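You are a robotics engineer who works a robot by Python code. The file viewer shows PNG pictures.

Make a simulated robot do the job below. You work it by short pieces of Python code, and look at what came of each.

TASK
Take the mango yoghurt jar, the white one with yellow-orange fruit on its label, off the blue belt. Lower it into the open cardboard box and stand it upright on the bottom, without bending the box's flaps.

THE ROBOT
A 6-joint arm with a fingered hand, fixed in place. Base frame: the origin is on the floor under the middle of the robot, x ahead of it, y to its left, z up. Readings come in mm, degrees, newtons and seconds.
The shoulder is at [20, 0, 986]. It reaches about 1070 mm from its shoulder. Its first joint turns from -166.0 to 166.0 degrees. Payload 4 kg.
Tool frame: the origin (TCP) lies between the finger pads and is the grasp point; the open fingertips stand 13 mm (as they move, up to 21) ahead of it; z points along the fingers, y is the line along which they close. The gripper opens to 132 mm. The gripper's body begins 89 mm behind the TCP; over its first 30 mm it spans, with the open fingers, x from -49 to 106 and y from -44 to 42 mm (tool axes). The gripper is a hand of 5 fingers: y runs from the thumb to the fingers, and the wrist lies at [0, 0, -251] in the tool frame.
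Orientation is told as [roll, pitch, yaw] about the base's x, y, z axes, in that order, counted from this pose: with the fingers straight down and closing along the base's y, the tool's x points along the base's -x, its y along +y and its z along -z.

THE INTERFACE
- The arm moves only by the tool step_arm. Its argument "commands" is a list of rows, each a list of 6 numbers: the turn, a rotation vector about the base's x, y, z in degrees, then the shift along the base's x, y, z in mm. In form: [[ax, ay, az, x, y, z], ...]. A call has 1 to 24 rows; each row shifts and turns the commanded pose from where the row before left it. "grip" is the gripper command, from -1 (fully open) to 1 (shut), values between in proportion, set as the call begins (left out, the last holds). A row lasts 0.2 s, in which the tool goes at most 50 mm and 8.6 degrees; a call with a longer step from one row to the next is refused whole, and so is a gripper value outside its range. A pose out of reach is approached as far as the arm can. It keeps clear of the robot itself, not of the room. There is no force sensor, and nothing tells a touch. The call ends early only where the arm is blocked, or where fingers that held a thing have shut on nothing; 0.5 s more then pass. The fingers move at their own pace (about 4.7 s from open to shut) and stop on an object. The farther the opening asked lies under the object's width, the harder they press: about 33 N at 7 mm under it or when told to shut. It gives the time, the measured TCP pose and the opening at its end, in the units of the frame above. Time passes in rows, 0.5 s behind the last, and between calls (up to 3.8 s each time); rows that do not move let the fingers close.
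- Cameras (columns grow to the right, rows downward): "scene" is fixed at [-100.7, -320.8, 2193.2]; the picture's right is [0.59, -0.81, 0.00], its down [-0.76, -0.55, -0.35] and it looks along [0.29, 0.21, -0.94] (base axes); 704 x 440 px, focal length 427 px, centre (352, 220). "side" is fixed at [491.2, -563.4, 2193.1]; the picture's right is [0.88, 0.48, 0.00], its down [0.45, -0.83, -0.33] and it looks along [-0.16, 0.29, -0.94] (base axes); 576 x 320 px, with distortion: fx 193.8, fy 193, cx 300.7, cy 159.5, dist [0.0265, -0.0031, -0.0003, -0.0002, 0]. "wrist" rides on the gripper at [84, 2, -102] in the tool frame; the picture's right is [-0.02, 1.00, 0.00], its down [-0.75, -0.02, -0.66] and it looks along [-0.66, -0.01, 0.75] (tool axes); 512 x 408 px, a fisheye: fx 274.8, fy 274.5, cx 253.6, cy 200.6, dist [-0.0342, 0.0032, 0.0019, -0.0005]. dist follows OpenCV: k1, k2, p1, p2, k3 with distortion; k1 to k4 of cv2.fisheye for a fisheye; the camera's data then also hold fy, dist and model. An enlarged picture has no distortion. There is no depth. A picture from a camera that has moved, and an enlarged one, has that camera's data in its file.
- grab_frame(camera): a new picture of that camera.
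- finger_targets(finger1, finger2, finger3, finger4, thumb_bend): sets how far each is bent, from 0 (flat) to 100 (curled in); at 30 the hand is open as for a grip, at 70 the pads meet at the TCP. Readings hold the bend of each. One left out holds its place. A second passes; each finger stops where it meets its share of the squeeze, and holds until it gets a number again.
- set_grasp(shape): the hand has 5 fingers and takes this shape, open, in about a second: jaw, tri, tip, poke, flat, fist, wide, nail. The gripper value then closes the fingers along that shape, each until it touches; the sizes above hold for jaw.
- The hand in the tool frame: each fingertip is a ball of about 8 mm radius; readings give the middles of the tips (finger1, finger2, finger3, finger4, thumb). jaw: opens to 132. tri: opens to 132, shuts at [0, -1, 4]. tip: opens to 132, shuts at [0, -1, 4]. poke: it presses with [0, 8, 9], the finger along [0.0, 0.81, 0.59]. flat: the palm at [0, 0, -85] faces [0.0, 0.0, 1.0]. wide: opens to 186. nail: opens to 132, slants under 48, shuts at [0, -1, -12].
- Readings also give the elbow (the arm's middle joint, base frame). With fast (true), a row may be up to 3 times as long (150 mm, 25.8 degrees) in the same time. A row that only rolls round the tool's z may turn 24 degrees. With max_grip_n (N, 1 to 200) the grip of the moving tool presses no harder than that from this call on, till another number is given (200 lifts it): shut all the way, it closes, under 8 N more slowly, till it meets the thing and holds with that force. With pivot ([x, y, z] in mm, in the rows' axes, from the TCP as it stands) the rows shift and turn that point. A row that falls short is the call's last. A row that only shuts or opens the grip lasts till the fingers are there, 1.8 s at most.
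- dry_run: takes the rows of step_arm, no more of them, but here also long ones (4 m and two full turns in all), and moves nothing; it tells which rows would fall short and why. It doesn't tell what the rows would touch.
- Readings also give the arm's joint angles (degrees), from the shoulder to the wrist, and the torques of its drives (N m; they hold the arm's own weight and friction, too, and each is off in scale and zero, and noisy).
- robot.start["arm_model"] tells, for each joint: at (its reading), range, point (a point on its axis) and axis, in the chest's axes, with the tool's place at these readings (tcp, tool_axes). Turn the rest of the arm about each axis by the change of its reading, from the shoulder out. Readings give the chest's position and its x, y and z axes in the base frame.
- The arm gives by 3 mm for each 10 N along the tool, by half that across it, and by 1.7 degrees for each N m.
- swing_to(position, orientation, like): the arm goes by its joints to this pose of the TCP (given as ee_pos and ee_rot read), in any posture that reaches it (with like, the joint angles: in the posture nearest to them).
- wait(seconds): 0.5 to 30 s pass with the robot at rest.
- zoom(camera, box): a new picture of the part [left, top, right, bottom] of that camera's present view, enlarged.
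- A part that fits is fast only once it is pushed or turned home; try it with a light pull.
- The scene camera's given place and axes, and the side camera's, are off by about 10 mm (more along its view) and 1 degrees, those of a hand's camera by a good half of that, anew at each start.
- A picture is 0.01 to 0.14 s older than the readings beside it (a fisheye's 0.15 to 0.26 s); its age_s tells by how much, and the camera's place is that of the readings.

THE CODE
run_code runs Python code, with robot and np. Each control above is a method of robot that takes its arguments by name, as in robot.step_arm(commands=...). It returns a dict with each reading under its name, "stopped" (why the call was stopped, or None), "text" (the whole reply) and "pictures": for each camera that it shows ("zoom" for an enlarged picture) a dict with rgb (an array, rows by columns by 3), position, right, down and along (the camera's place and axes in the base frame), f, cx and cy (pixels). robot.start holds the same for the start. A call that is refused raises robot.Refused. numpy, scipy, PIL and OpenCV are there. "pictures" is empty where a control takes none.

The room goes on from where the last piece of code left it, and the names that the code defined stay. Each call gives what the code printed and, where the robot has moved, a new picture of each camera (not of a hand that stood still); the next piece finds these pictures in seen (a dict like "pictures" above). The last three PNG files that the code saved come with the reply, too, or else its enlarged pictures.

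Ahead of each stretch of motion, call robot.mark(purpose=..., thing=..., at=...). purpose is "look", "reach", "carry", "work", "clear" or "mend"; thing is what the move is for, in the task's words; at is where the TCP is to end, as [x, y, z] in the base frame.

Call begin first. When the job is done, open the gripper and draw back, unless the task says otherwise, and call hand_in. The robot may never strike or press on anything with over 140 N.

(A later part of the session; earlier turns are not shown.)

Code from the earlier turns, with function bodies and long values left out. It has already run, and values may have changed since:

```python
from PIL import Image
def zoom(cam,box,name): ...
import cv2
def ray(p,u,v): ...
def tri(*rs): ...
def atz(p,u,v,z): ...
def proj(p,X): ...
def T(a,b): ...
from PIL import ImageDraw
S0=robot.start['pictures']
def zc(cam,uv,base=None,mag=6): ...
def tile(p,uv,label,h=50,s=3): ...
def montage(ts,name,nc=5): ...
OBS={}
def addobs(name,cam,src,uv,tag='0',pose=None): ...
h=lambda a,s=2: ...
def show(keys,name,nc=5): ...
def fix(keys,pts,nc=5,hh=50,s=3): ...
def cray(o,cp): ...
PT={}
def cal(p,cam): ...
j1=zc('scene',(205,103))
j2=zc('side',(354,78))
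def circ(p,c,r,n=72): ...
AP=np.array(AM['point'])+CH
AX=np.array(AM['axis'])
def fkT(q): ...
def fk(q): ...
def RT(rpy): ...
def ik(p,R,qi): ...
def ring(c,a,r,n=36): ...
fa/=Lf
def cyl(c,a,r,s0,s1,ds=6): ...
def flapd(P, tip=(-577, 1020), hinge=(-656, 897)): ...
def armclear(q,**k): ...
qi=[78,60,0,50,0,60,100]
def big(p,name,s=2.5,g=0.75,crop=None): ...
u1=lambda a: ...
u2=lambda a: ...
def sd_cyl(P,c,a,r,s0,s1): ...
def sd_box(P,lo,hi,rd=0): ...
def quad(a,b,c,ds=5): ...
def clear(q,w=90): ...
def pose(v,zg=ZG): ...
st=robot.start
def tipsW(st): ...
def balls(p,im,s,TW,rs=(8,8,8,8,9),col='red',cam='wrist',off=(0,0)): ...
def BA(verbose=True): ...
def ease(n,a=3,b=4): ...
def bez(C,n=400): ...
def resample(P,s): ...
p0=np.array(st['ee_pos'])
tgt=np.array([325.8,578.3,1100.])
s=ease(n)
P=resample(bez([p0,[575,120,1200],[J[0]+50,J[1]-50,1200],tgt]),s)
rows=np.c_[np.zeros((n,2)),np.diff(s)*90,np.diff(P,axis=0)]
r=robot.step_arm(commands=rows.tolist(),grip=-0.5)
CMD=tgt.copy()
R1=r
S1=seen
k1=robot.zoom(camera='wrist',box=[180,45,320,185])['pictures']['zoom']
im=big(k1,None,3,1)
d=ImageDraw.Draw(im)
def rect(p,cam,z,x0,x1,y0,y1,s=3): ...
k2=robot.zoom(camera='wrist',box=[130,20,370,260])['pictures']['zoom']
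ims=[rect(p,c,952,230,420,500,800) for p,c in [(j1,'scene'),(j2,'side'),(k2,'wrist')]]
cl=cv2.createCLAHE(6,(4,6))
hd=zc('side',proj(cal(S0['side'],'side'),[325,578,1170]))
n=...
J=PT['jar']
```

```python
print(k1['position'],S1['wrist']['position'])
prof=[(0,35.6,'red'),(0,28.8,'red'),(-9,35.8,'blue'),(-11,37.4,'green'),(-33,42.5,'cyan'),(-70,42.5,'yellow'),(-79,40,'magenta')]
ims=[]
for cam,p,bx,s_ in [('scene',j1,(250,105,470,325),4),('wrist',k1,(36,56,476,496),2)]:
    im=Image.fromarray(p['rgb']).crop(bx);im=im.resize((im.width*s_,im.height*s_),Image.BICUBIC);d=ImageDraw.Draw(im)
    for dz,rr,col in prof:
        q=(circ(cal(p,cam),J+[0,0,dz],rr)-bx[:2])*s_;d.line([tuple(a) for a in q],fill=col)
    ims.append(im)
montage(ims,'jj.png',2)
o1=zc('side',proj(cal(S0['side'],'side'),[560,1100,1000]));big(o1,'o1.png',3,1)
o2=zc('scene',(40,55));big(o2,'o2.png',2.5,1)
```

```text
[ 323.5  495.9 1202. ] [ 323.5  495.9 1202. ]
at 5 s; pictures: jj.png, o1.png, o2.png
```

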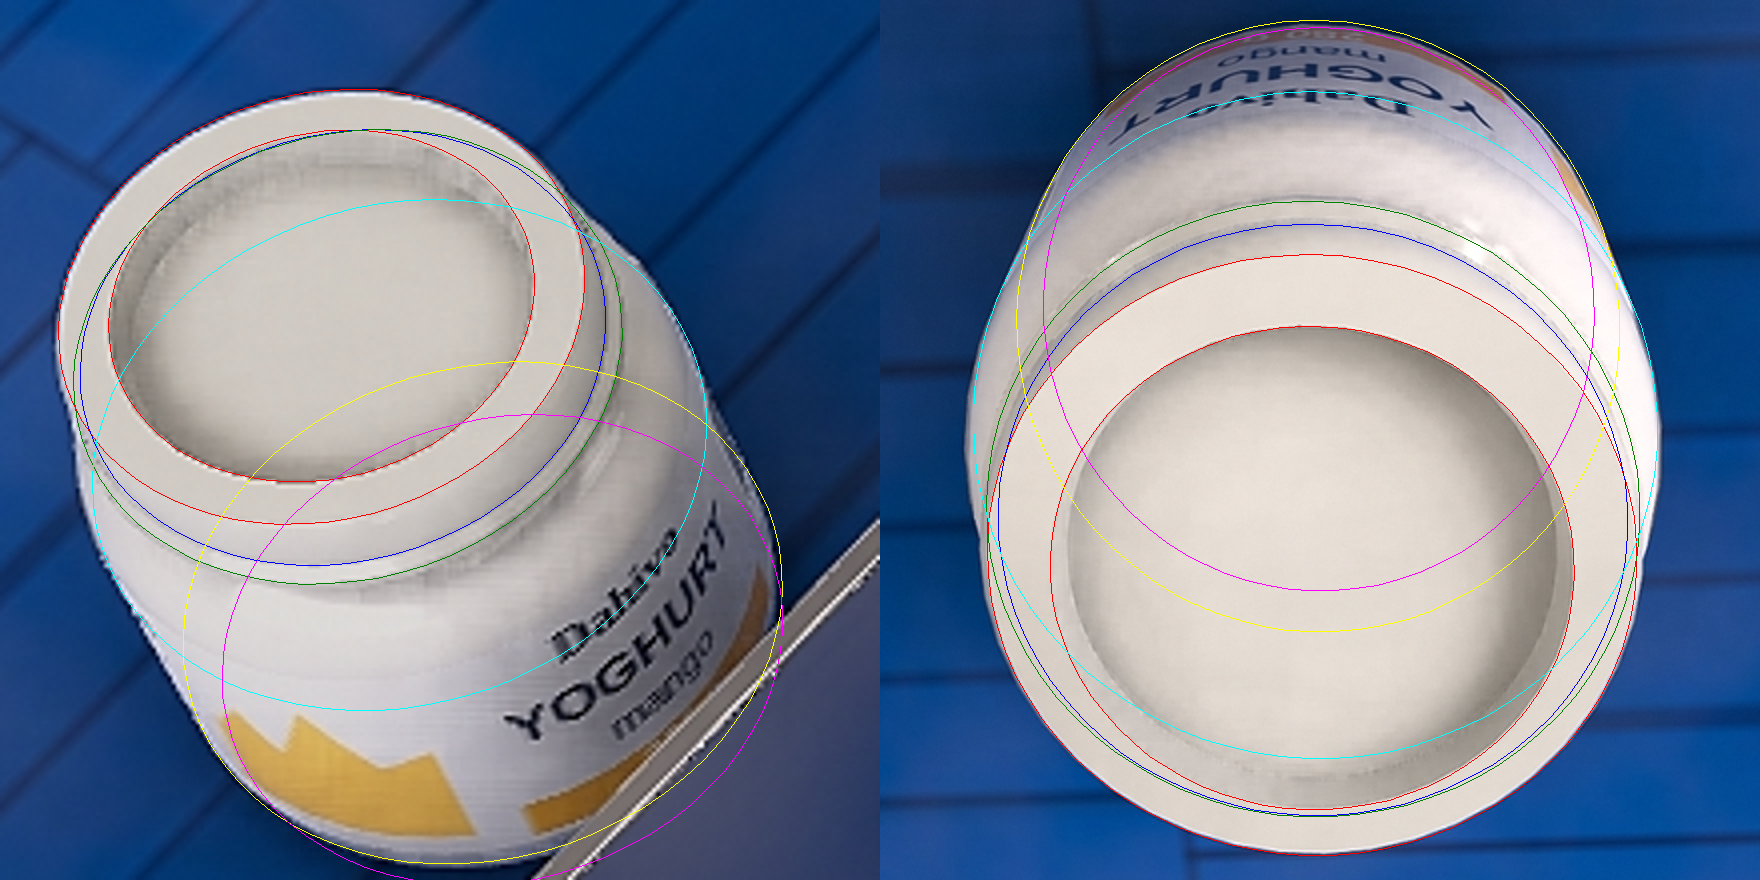

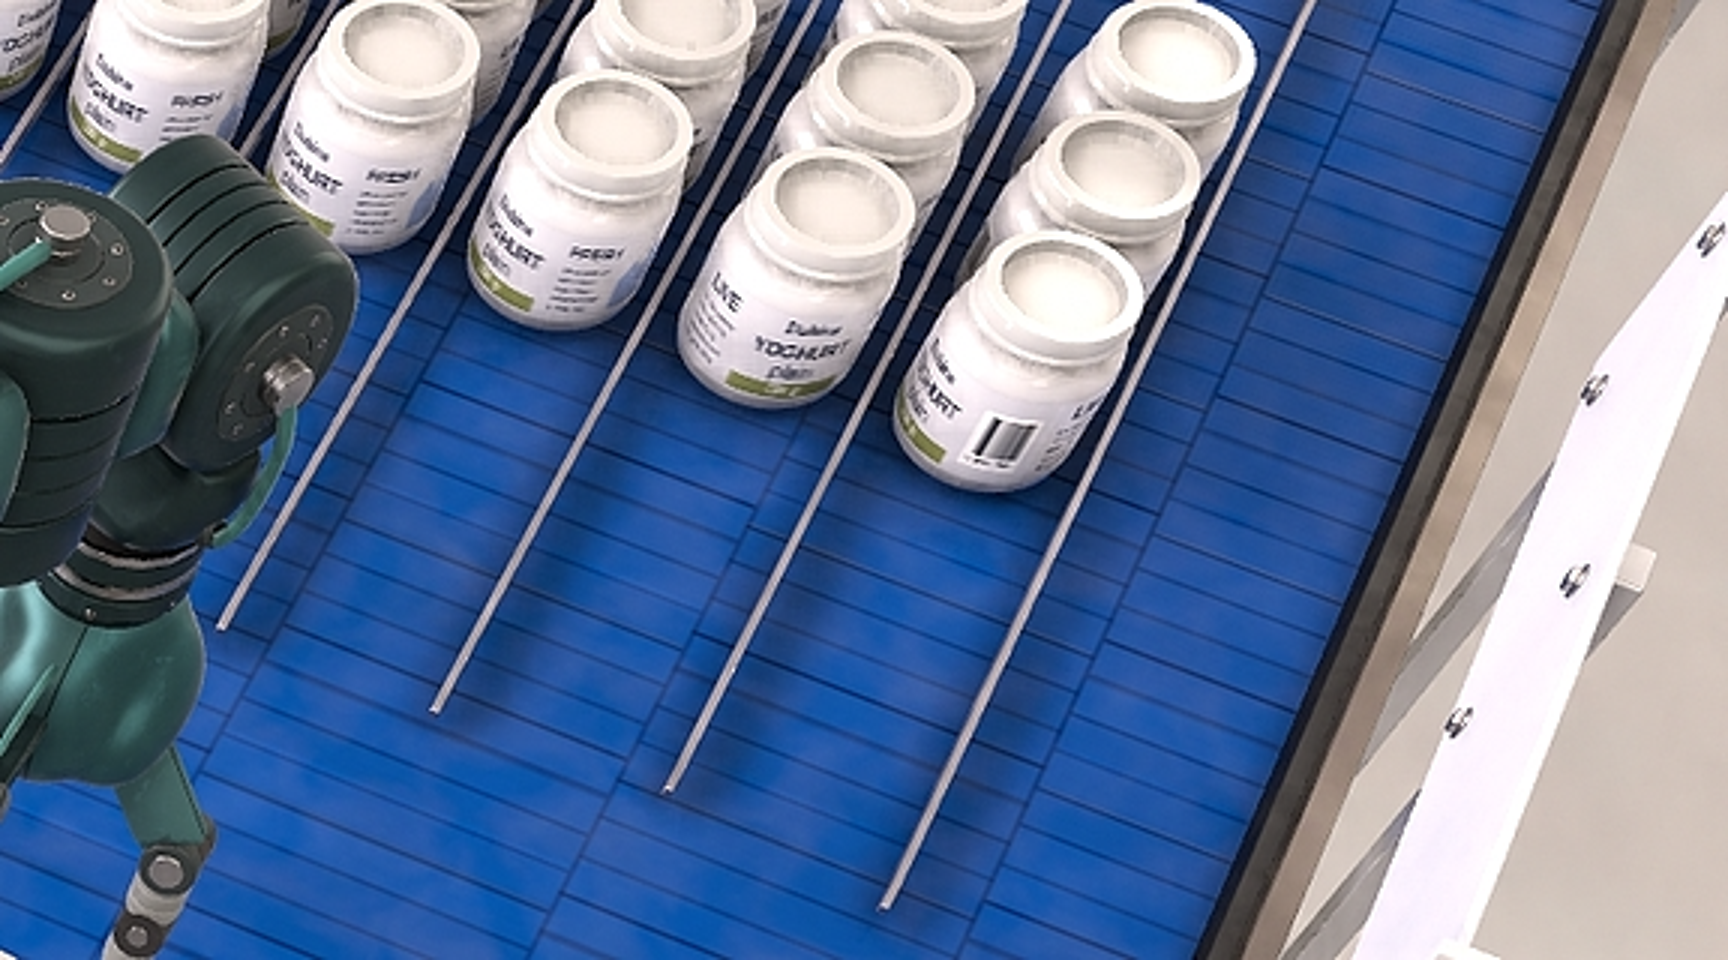

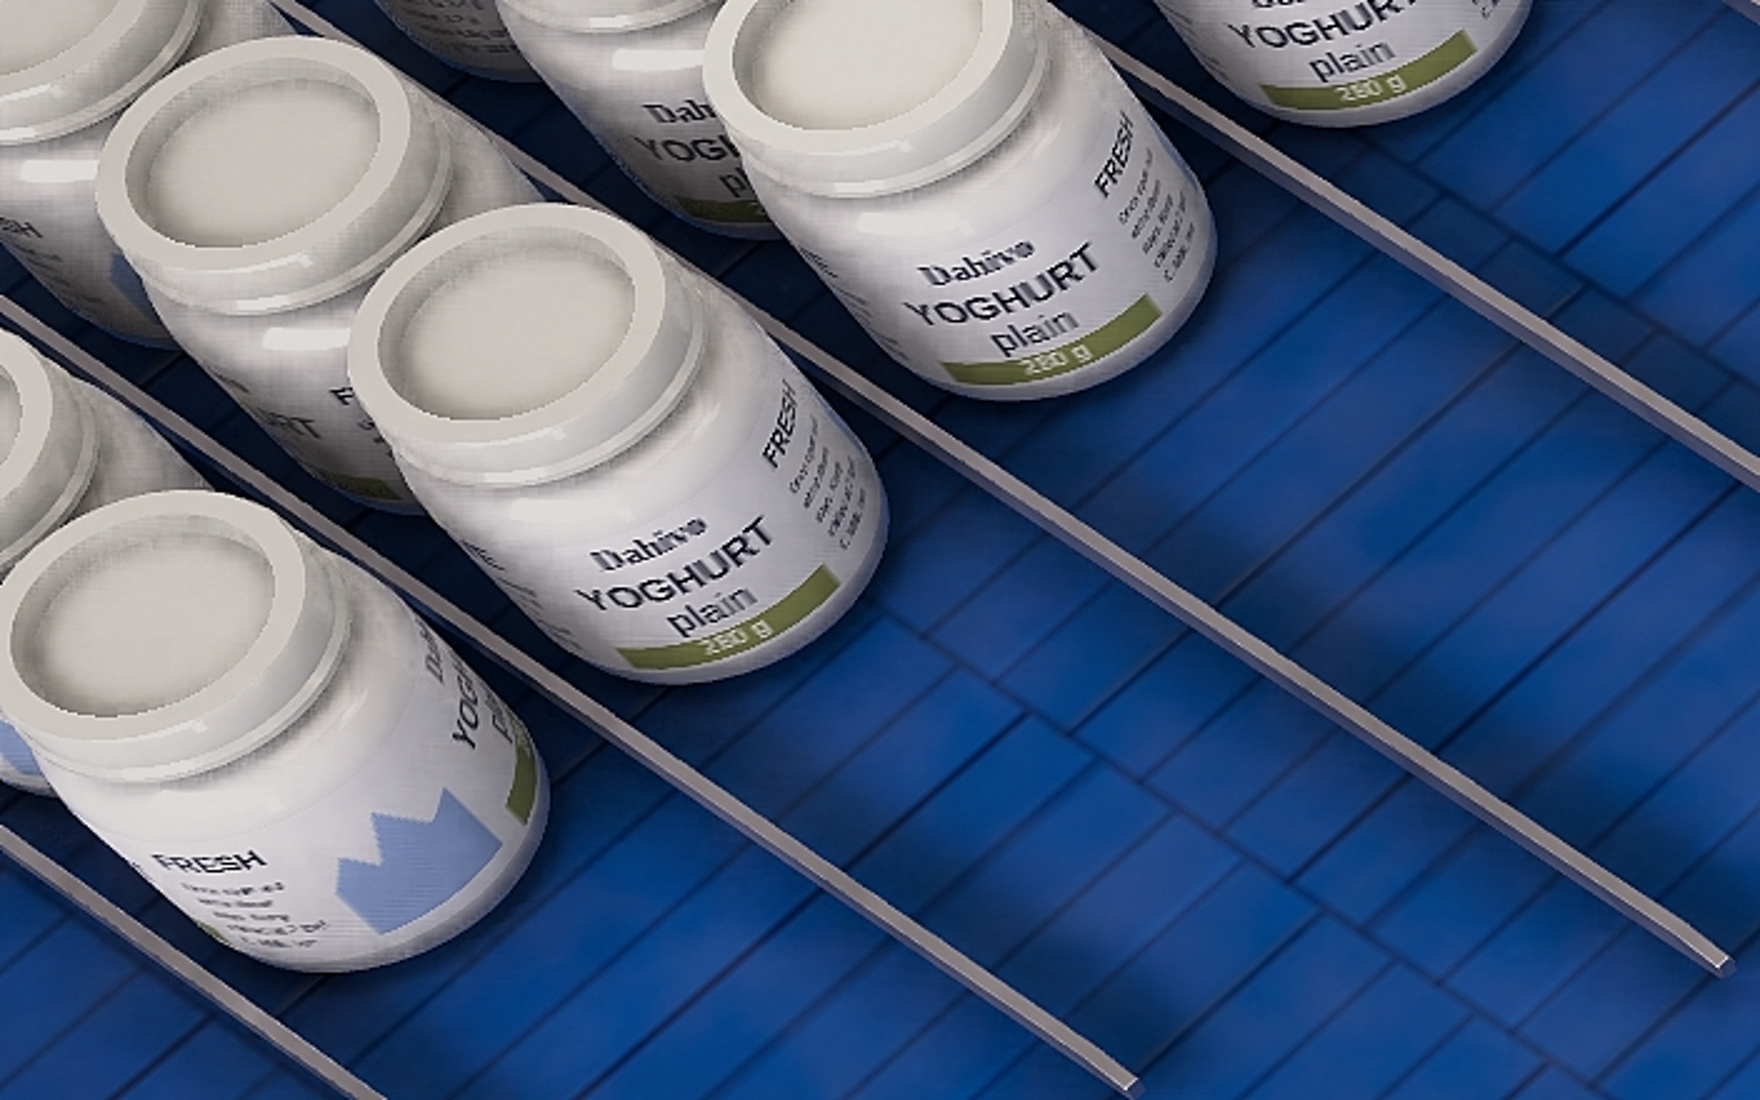

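```python
H=cal(hd,'side');pe,Re=np.array(R1['ee_pos']),RT([0,0,90])
def ontool(P,uv,x,pe,Re):
    o,d=ray(P,*uv);o=Re.T@(o-pe);d=Re.T@d;return (o+d*(x-o[0])/d[0]).round(1)
for n,uv,x in [('MCP',(505,625),45),('PIP',(355,703),46),('DIP',(320,790),45),('tip',(331,840),35.4),('tPIP',(795,790),14),('tDIP',(757,877),12),('ttip',(741,912),0)]:
    print(n,ontool(H,(130+uv[0]/4,uv[1]/4),x,pe,Re))
W=cal(S1['wrist'],'wrist')
for n,uv,x in [('PIP',(447,177),46),('DIP',(410,129),45),('tPIP',(94,256),14),('tDIP',(122,198),12)]: print(n,ontool(W,uv,x,pe,Re))
# forearm profile overlay
q1=R1['joint angles'];T3=fkT(q1)[3]
g2=zc('side',proj(cal(S0['side'],'side'),T3[0]@(AP[3]+fa*180)+T3[1]))
im=big(g2,None,4,0.7,crop=(100,20,480,300));d=ImageDraw.Draw(im);P=cal(g2,'side')
for s_,r_,c in [(105,42,'red'),(122,30,'cyan'),(125,27,'yellow'),(160,27,'yellow'),(202,27,'yellow'),(204,30,'cyan'),(218,36,'red'),(235,41,'red')]:
    d.line([tuple((proj(P,T3[0]@x+T3[1])-(100,20))*4) for x in ring(AP[3]+fa*s_,fa,r_)],fill=c)
for s_ in (-42,42): d.line([tuple((proj(P,T3[0]@x+T3[1])-(100,20))*4) for x in ring(AP[4]+AX[4]*s_,AX[4],37)],fill='lime')
im.save('g2.png')
for zw in [952,961,965]:
  for x in [130,140,155]:
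    out=[]
    for y in [-730,-735,-740,-745]:
        q,e=ik(np.array([x,y,zw-251.3]),RT([0,0,90]),qi);out.append(round(float(clear(q)['fore']),1))
    print(zw,x,out)
```

```text
MCP [ 45.   26.1 -96.2]
PIP [ 46.   60.2 -54.3]
DIP [ 45.   63.3 -20.3]
tip [35.4 58.   4.5]
tPIP [ 14.  -61.3 -53.4]
tDIP [ 12.  -60.4 -19.1]
ttip [  0.  -58.7   6.1]
PIP [ 46.   55.8 -55. ]
DIP [ 45.   59.6 -22.6]
tPIP [ 14.  -59.4 -55.8]
tDIP [ 12.  -60.7 -20.6]
952 130 [-0.1, -0.6, -1.3, -2.3]
952 140 [-0.9, -1.3, -2.1, -3.2]
952 155 [-2.1, -2.7, -3.6, -4.7]
961 130 [2.5, 4.7, 4.8, 3.9]
961 140 [2.0, 4.3, 4.0, 3.0]
961 155 [1.3, 3.4, 2.6, 1.5]
965 130 [4.0, 6.3, 7.6, 6.6]
965 140 [3.7, 6.0, 6.8, 5.8]
965 155 [3.2, 5.5, 5.4, 4.3]
at 5 s; pictures: g2.png
```

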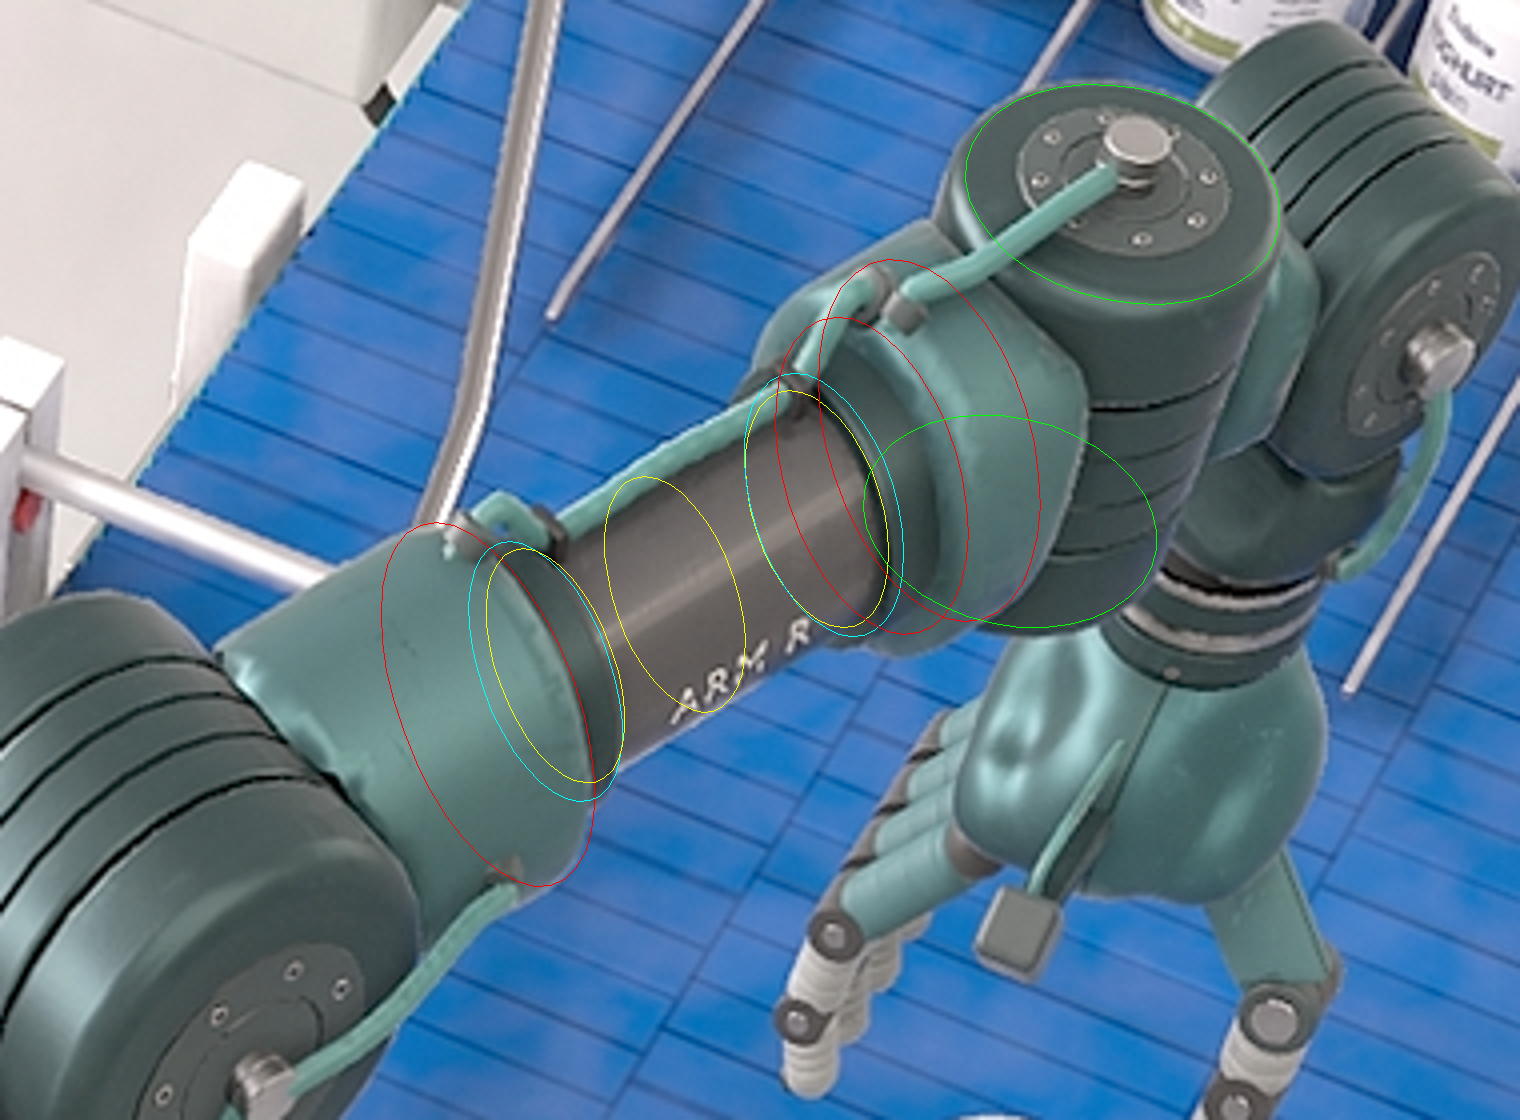

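```python
robot.mark(purpose='reach',thing='mango yoghurt jar',at=[331,580,1043])
r=robot.finger_targets(finger1=12,finger2=12,finger3=12,finger4=12,thumb_bend=12)
print(r['text'])
```

```text
time: 6.3
ee_pos: [324.9, 577.0, 1099.2]
ee_rot: [0.1, 0.2, 89.9]
gripper_width: 160.3
shape: fingers
bend: [17.0, 17.0, 17.0, 17.0, 15.0]
fingertips: [[35.5, 87.2, -1.8], [11.7, 88.0, -1.4], [-11.1, 88.4, -1.4], [-34.9, 88.6, -2.3], [-0.8, -83.9, -0.9]]
joint angles: [-62.2, 35.3, 0.0, 58.3, 0.6, 86.6, -118.4]
joint torques: [-3.42, -29.48, -1.56, -10.86, -0.26, -0.17, 0.29]
elbow: [160.8, 262.9, 1332.5]
chest position: [-1.4, 1.4, 986.1]
chest axes: [[1.0, 0.0, 0.0], [0.0, 1.0, 0.0], [0.0, 0.0, 1.0]]
at 6 s; pictures: scene, wrist, side
```

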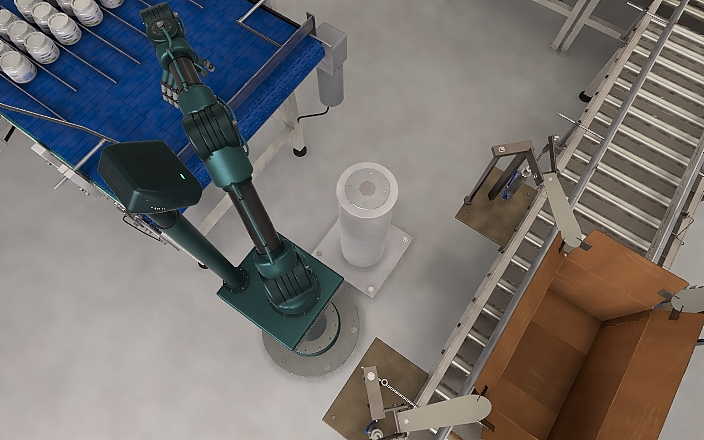

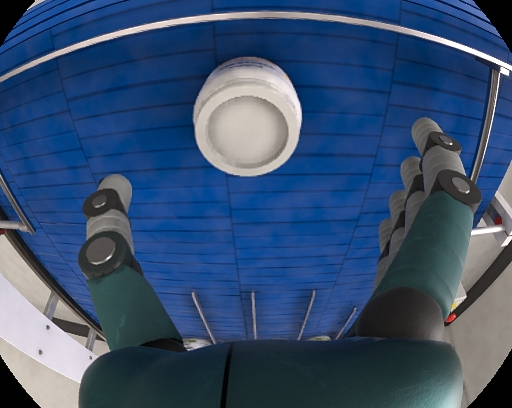

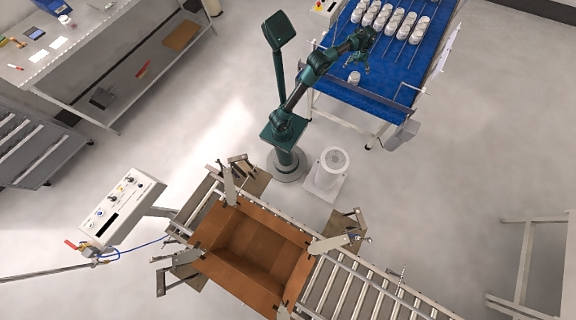

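```python
Wc=cal(S0['wrist'],'wrist');R0=RT(st['ee_rot'])
CAMT=R0.T@(Wc['position']-st['ee_pos']);CAMR=R0.T@np.stack([Wc['right'],Wc['down'],Wc['along']],1)
def toolcam(p):
    q=dict(p);q.update(position=CAMT,right=CAMR[:,0],down=CAMR[:,1],along=CAMR[:,2]);return q
K=cal(k1,'wrist');RK=np.stack([K['right'],K['down'],K['along']],1)
Jt=CAMT+CAMR@RK.T@(J-K['position']);print(CAMT,Jt, 'up in tool',CAMR@RK.T@[0,0,1.])
from scipy.ndimage import map_coordinates
def edgefit(P,c,r,angs,up=np.array([0,0,1.]),ch=0,w=1.2,sign=-1):
    # radial edge search on the lid plane; returns image points
    u=np.cross([0,1.,0],up);u/=np.linalg.norm(u);v=np.cross(up,u);out=[]
    for a in np.radians(angs):
        e=u*np.cos(a)+v*np.sin(a);A,B=proj(P,c+e*(r-w)),proj(P,c+e*(r+w));t=np.linspace(0,1,61)
        uv=A+np.outer(t,B-A);g=map_coordinates(P['rgb'][...,ch].astype(float),[uv[:,1]-.5,uv[:,0]-.5],order=1)
        m=(np.median(g[:10])+np.median(g[-10:]))/2;i=np.argmax(g<m);out.append(uv[i])
    return np.array(out)
def circfit(X):
    A=np.c_[2*X,np.ones(len(X))];s=np.linalg.lstsq(A,(X**2).sum(1),rcond=None)[0];r=np.sqrt(s[2]+s[0]**2+s[1]**2)
    return s[:2].round(2),round(r,2),(np.linalg.norm(X-s[:2],axis=1)-r).std().round(2)
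ims=[]
for p,c in [(j1,'scene'),(k1,'wrist')]:
    a=rect(p,c,J[2],J[0]-42,J[0]+42,J[1]-42,J[1]+42,10)[:840,:840]
    g=np.clip((a[...,0].astype(float)-140)*2.4,0,255).astype(np.uint8)
    im=Image.fromarray(g).convert('RGB');d=ImageDraw.Draw(im)
    for rr in (28.8,35.6):
        for a0 in range(0,360,20): d.arc([420-rr*10,420-rr*10,420+rr*10,420+rr*10],a0,a0+8,fill='red')
    ims.append(im)
montage(ims,'jj.png',2)
```

```text
[  86.06732316    1.36508675 -106.849239  ] [-1.70983922 -4.54334634 62.79212556] up in tool [ 0.00637994  0.00216618 -1.00004444]
at 6 s; pictures: jj.png
```

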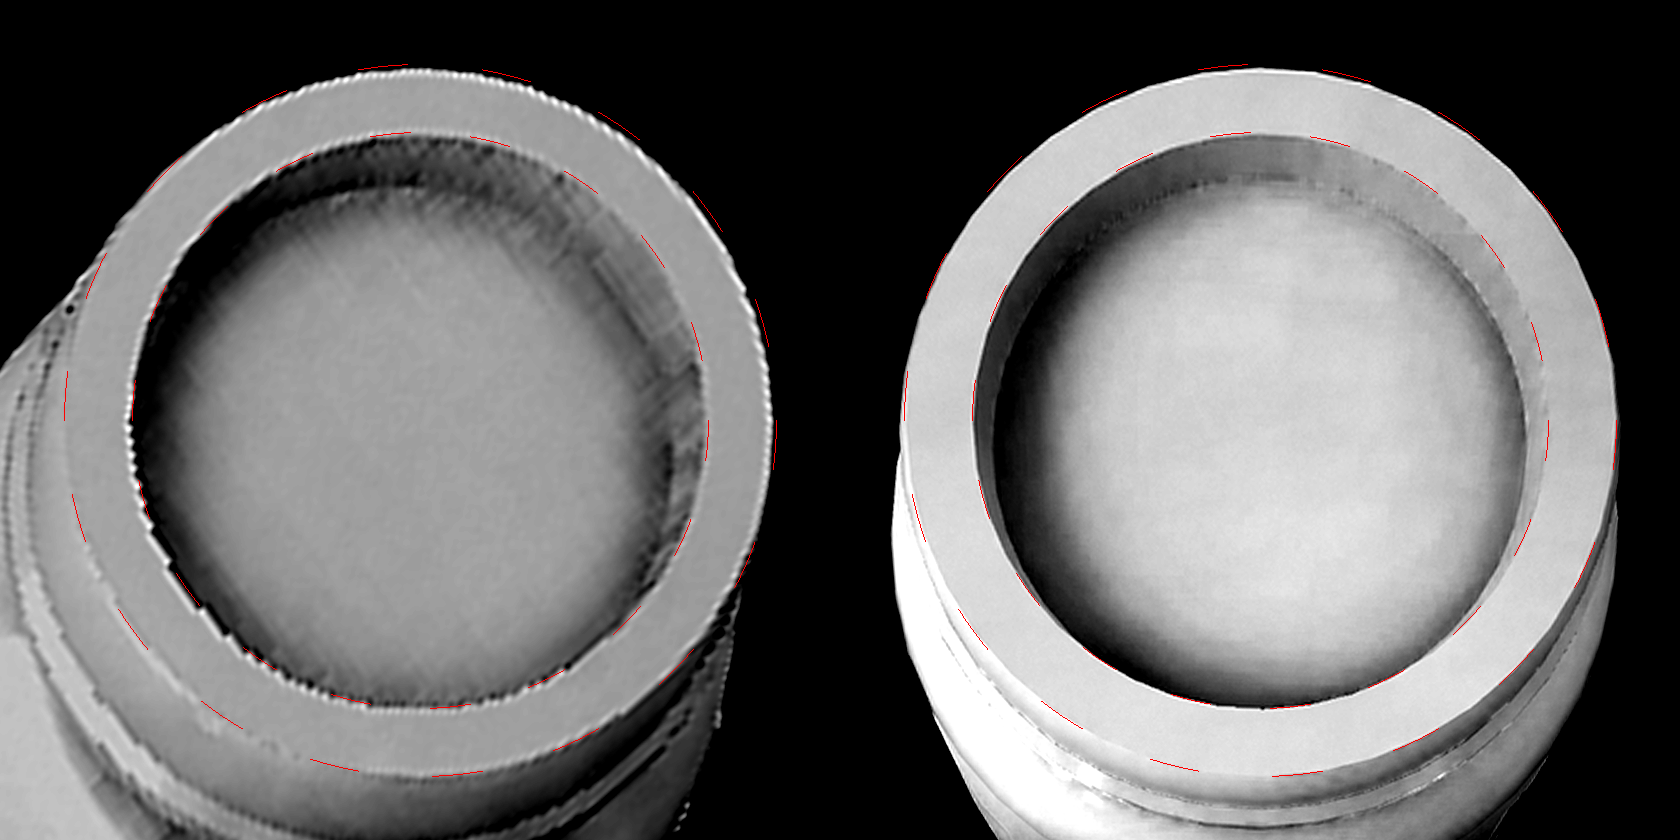

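```python
dl=np.array([3.4,1.3,-63.5]);n=12;s=ease(n,2,5)
rows=np.c_[np.zeros((n,3)),np.outer(np.diff(s),dl)]
robot.mark(purpose='reach',thing='mango yoghurt jar',at=(CMD+dl).tolist())
r=robot.step_arm(commands=rows.tolist(),grip=-0.4,max_grip_n=20);CMD=CMD+dl
print(r['text']);R2=r
k3=robot.zoom(camera='wrist',box=[110,80,400,310])['pictures']['zoom']
def toolrect(p,z,c=(0,0),hw=60,s=8):
    P=toolcam(p);Y,X=np.meshgrid(c[1]+np.arange(-hw*s,hw*s)/s,c[0]-np.arange(-hw*s,hw*s)/s)
    V=np.stack([X,Y,np.full_like(X,z)],-1)-P['position'];cc=V@CAMR
    uv=(cc[...,:2]/cc[...,2:]*P['f']+[P['cx'],P['cy']]-.5).astype(np.float32)
    im=Image.fromarray(cv2.remap(P['rgb'],uv[...,0],uv[...,1],cv2.INTER_CUBIC));d=ImageDraw.Draw(im);m=hw*s
    for rr in (28.75,35.5):
        for a0 in range(0,360,20): d.arc([m-rr*s,m-rr*s,m+rr*s,m+rr*s],a0,a0+8,fill='red')
    return im
toolrect(k3,-0.7,(0,-1)).save('tr.png')
hd=zc('side',proj(cal(S0['side'],'side'),[329,579,1060]));big(hd,'hd.png',6,1,crop=(200,70,380,250))
```

```text
time: 9.1
ee_pos: [329.2, 579.1, 1035.6]
ee_rot: [0.1, 0.2, 89.9]
gripper_width: 90.8
shape: jaw
bend: [42.0, 42.0, 42.0, 42.0, 42.0]
fingertips: [[35.0, 54.1, 5.2], [12.4, 54.3, 5.4], [-12.6, 54.3, 4.5], [-35.7, 54.5, 5.6], [-0.8, -56.2, 2.6]]
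joint angles: [-62.0, 36.1, 0.0, 67.1, 0.2, 77.1, -118.3]
joint torques: [-3.32, -30.13, -1.63, -11.37, -0.38, -0.25, 0.22]
elbow: [162.2, 264.1, 1327.7]
joints allow a turn about the tool's z of: [290.0, -50.0]
chest position: [-1.4, 1.4, 986.1]
chest axes: [[1.0, 0.0, 0.0], [0.0, 1.0, 0.0], [0.0, 0.0, 1.0]]
at 9 s; pictures: scene, wrist, side, tr.png, hd.png
```

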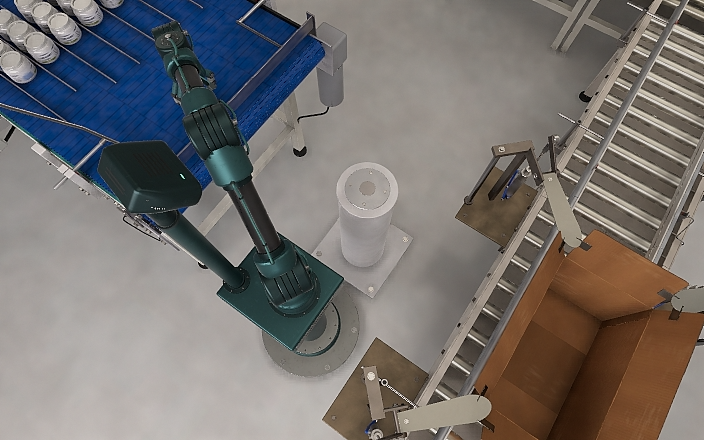

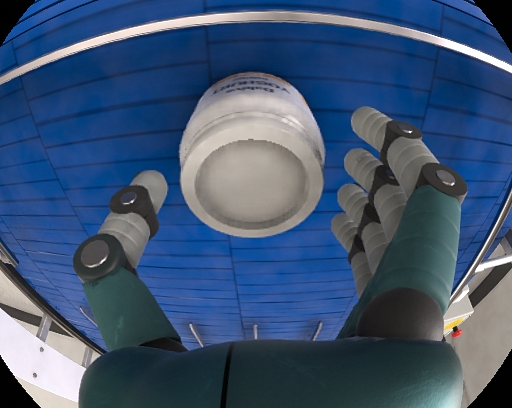

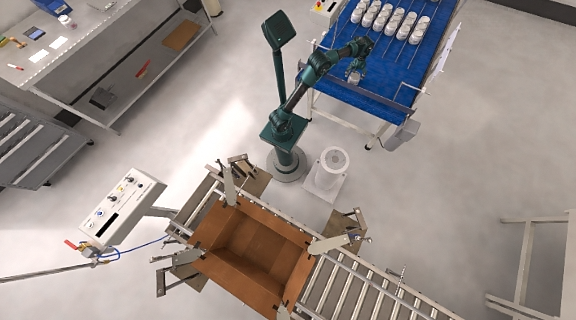

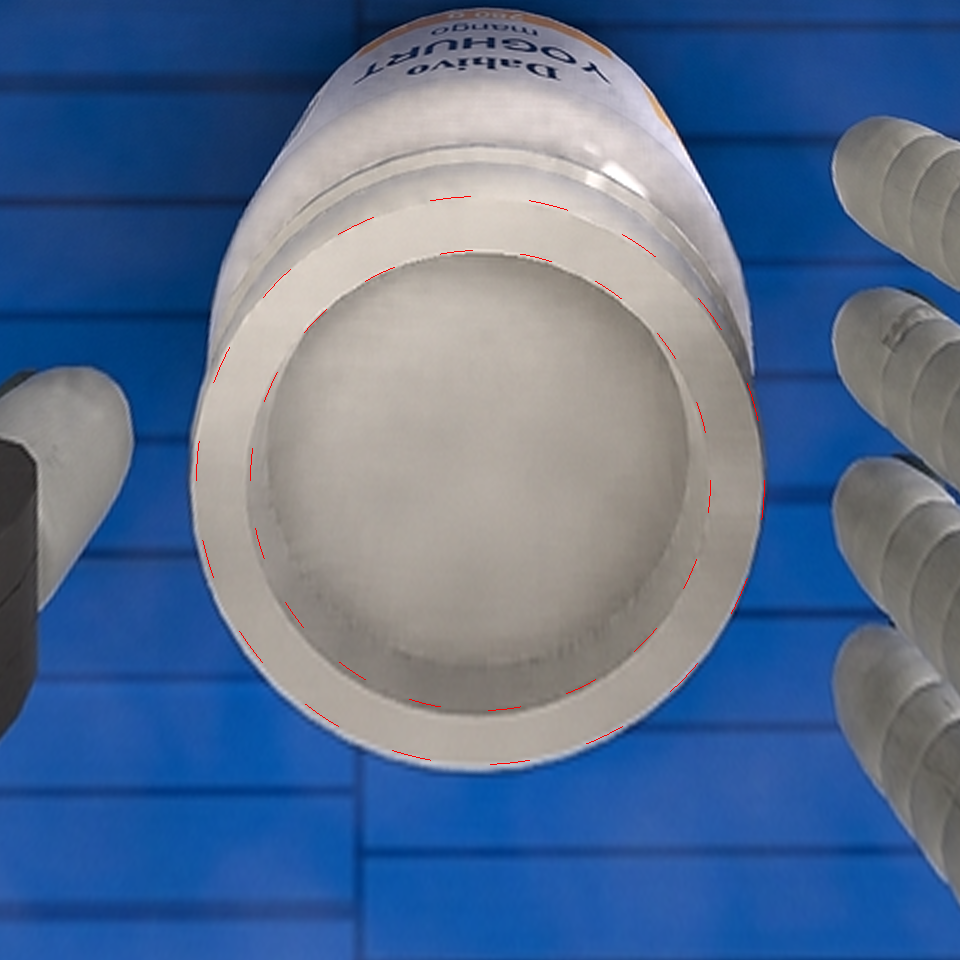

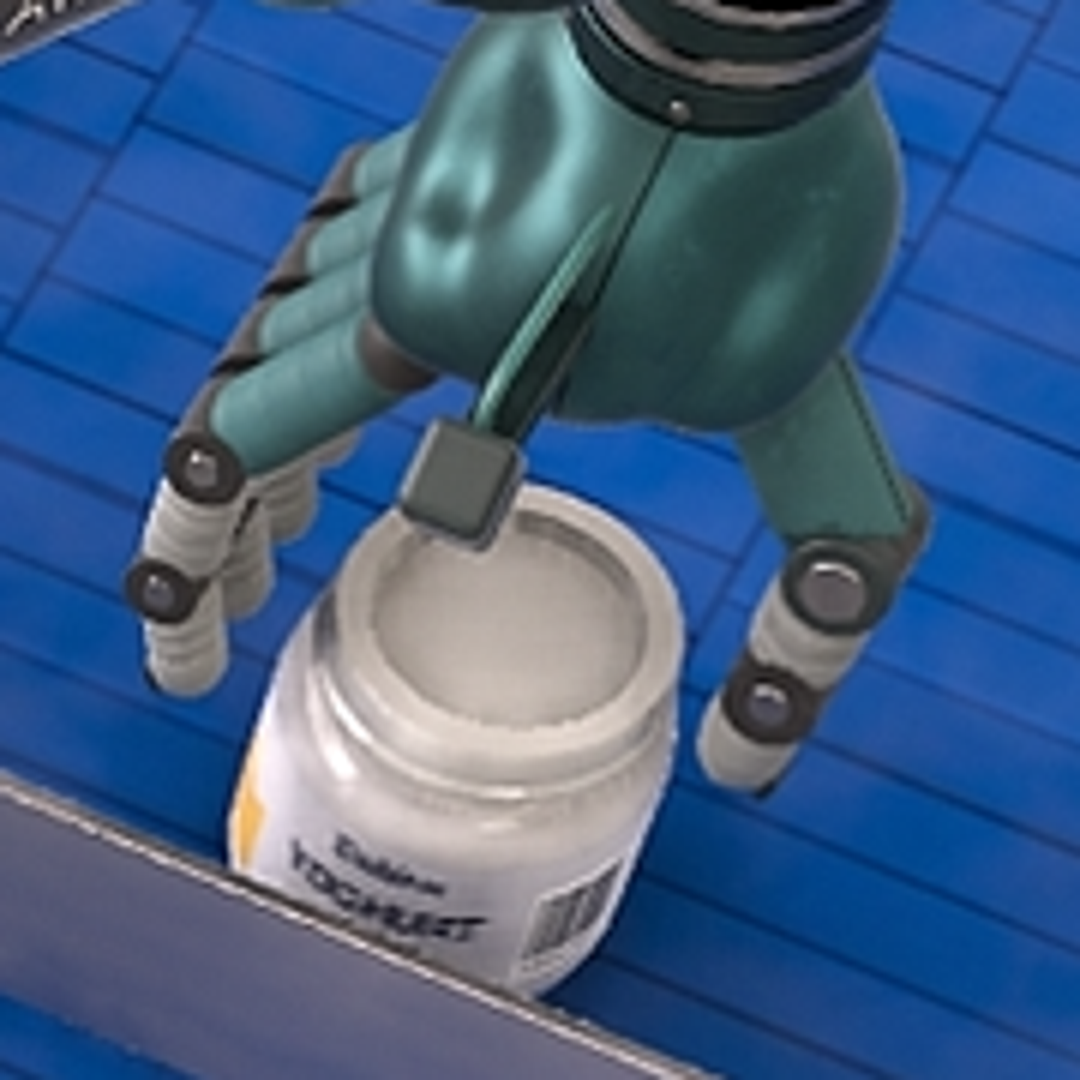

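```python
k4=robot.zoom(camera='wrist',box=[130,40,370,320])['pictures']['zoom']
ims=[rect(p,c,960,230,420,500,800) for p,c in [(j1,'scene'),(k2,'wrist'),(k4,'wrist')]]
Image.fromarray(np.concatenate([cl.apply(a[...,2]) for a in ims],1)).save('rb.png')
r=robot.step_arm(commands=[[0]*6],grip=1,max_grip_n=20)
print(r['text']);R3=r
k5=robot.zoom(camera='wrist',box=[110,80,400,310])['pictures']['zoom']
toolrect(k5,-1.3,(0,-1)).save('tr.png')
hd=zc('side',proj(cal(S0['side'],'side'),[329,579,1060]));big(hd,'hd.png',6,1,crop=(200,70,380,250))
```

```text
time: 12.4
ee_pos: [329.2, 579.0, 1035.5]
ee_rot: [0.1, 0.2, 89.9]
gripper_width: 58.4
shape: jaw
bend: [61.0, 51.0, 52.0, 60.0, 49.0]
fingertips: [[35.1, 22.0, 5.1], [11.2, 38.5, 4.8], [-12.1, 38.7, 4.5], [-35.3, 24.0, 5.3], [0.0, -45.9, 3.7]]
joint angles: [-62.0, 36.1, 0.0, 67.1, 0.2, 77.1, -118.3]
joint torques: [-3.05, -30.46, -1.0, -11.62, -0.24, -0.12, 0.28]
elbow: [162.2, 264.1, 1327.7]
joints allow a turn about the tool's z of: [290.0, -50.0]
chest position: [-1.4, 1.4, 986.1]
chest axes: [[1.0, 0.0, 0.0], [0.0, 1.0, 0.0], [0.0, 0.0, 1.0]]
at 12 s; pictures: scene, wrist, side, rb.png, tr.png, hd.png
```

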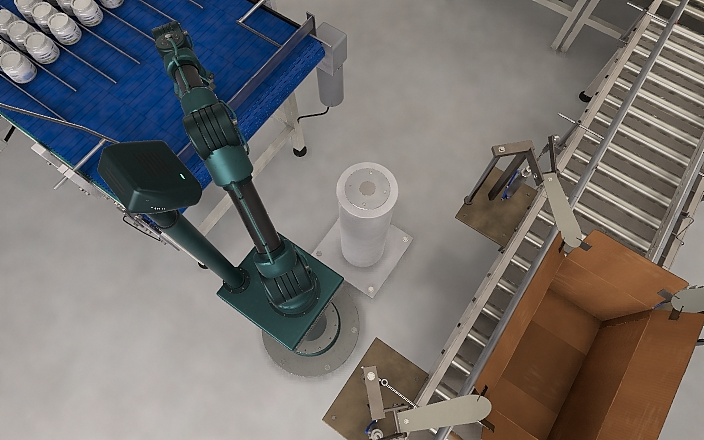

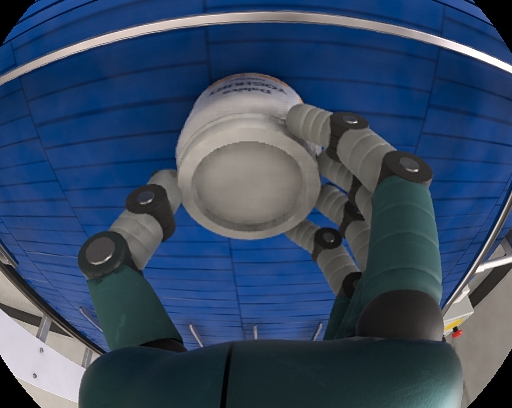

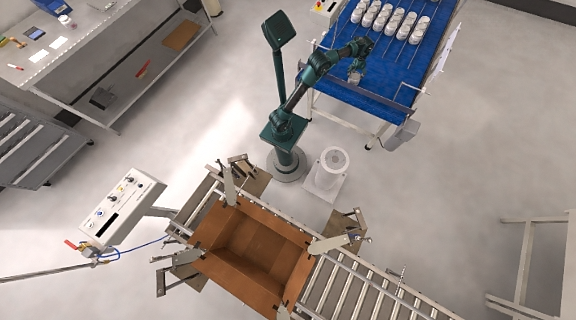

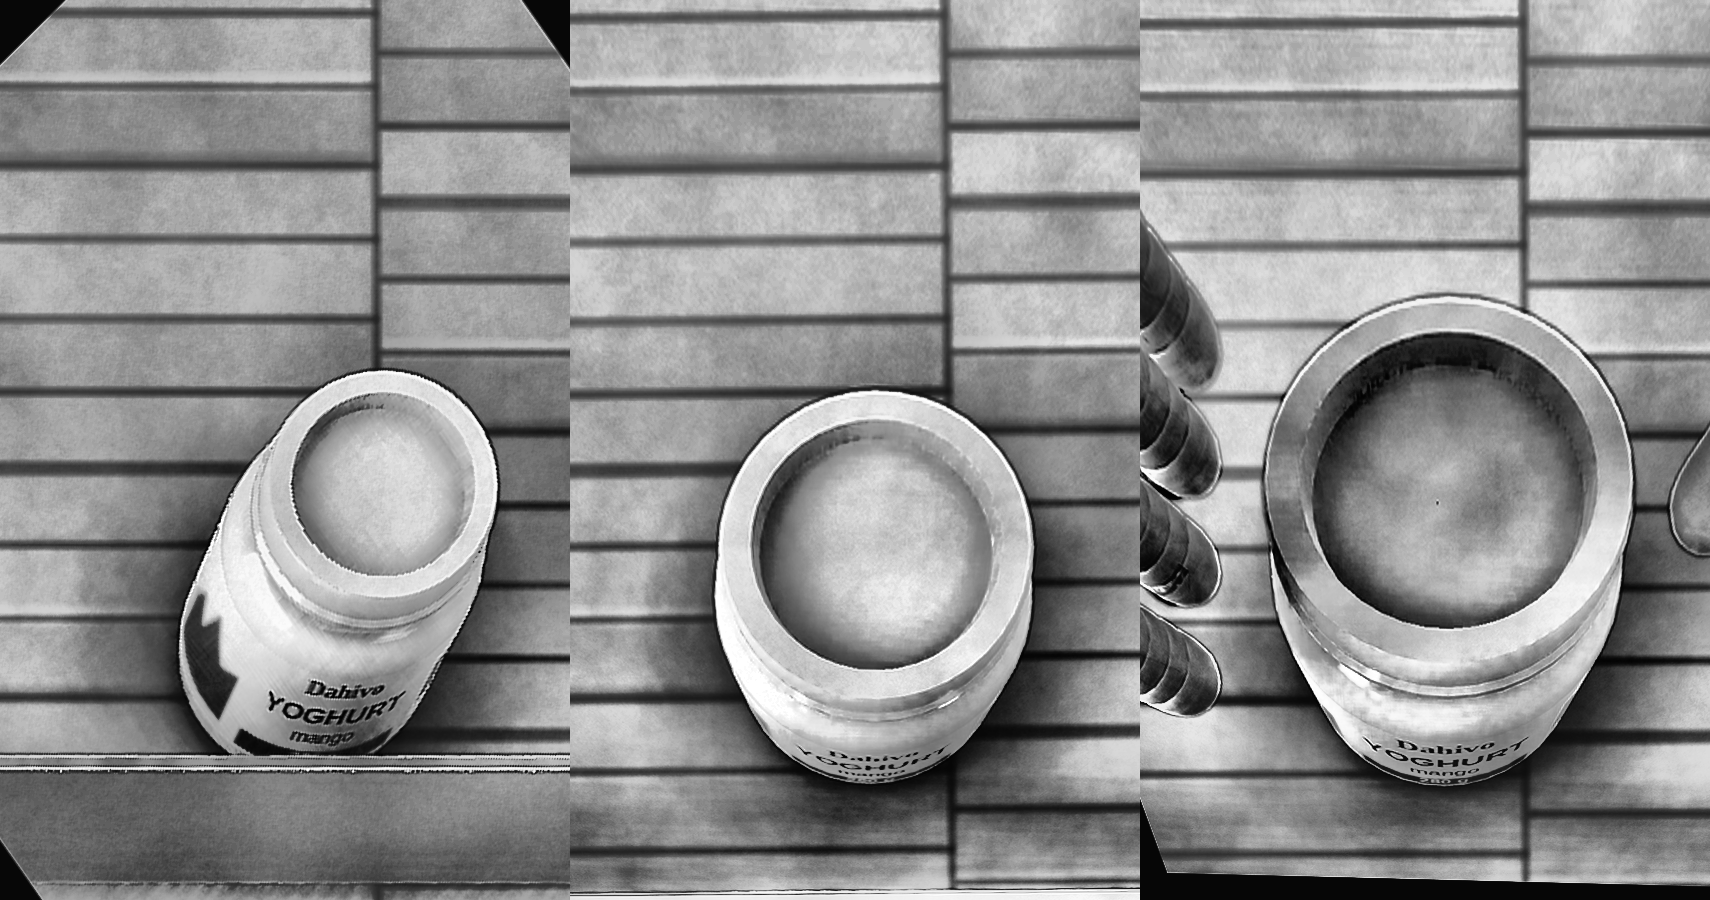

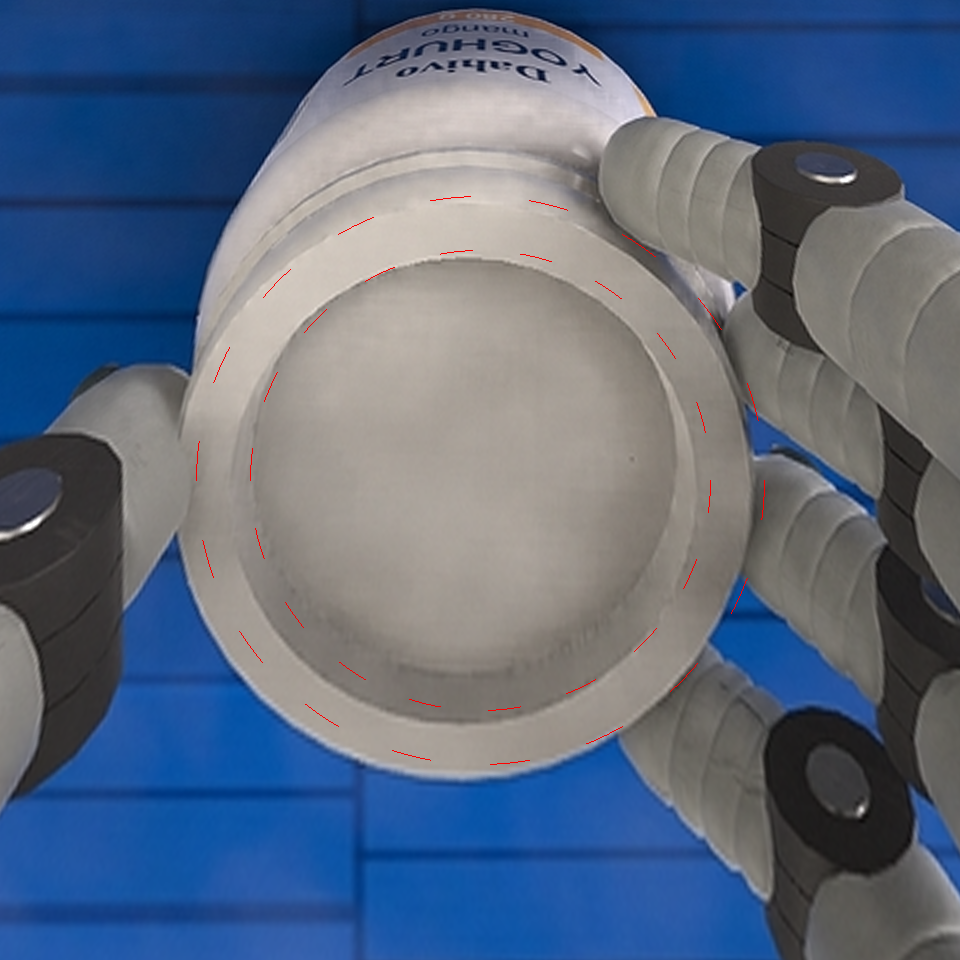

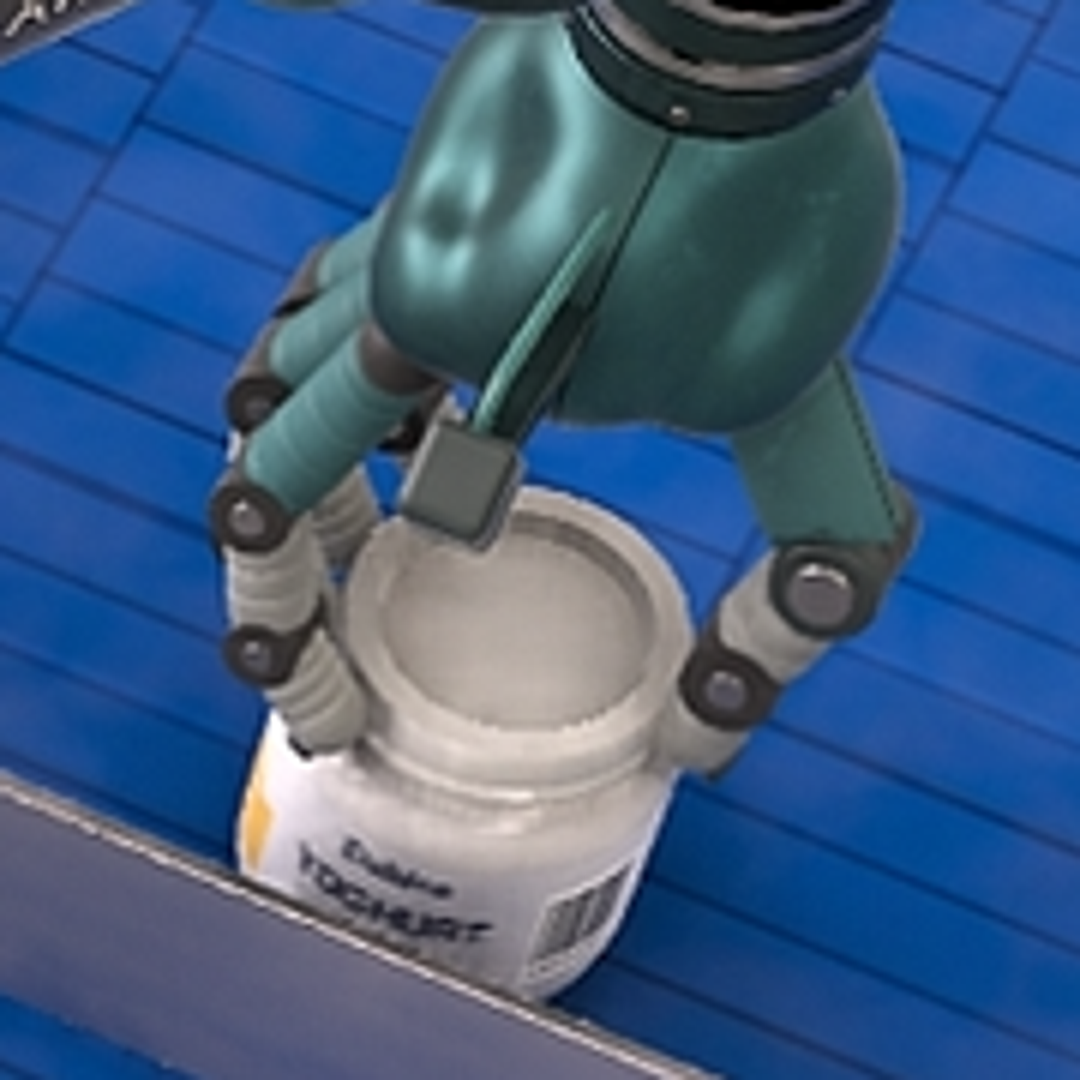

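```python
robot.mark(purpose='carry',thing='mango yoghurt jar',at=[146,-735,703])
rows=[[0,0,0,0,0,z] for z in (3,6,9,9,6)]
r=robot.step_arm(commands=rows);CMD=CMD+np.sum(rows,0)[3:]
print(r['text'],CMD);R4=r
k6=robot.zoom(camera='wrist',box=[110,80,400,310])['pictures']['zoom']
montage([toolrect(k5,-1.3,(-0.7,-3),s=6),toolrect(k6,-1.3,(-0.7,-3),s=6)],'tr.png',2)
hd=zc('side',proj(cal(S0['side'],'side'),[329,579,1060]));big(hd,'hd.png',5,1,crop=(200,70,380,250))
```

```text
time: 14.0
ee_pos: [329.9, 580.1, 1069.5]
ee_rot: [0.1, 0.2, 89.9]
gripper_width: 57.7
shape: jaw
bend: [62.0, 52.0, 52.0, 60.0, 49.0]
fingertips: [[35.1, 22.0, 5.1], [11.2, 38.5, 4.8], [-12.1, 38.7, 4.5], [-34.9, 23.8, 6.4], [0.0, -45.9, 3.7]]
joint angles: [-61.9, 35.8, 0.0, 62.2, 0.3, 82.2, -118.4]
joint torques: [-3.41, -30.97, -2.5, -11.43, -0.19, -0.24, 0.31]
elbow: [159.4, 261.6, 1330.0]
joints allow a turn about the tool's z of: [290.0, -50.0]
chest position: [-1.4, 1.4, 986.1]
chest axes: [[1.0, 0.0, 0.0], [0.0, 1.0, 0.0], [0.0, 0.0, 1.0]] [ 329.2  579.6 1069.5]
at 14 s; pictures: scene, wrist, side, tr.png, hd.png
```

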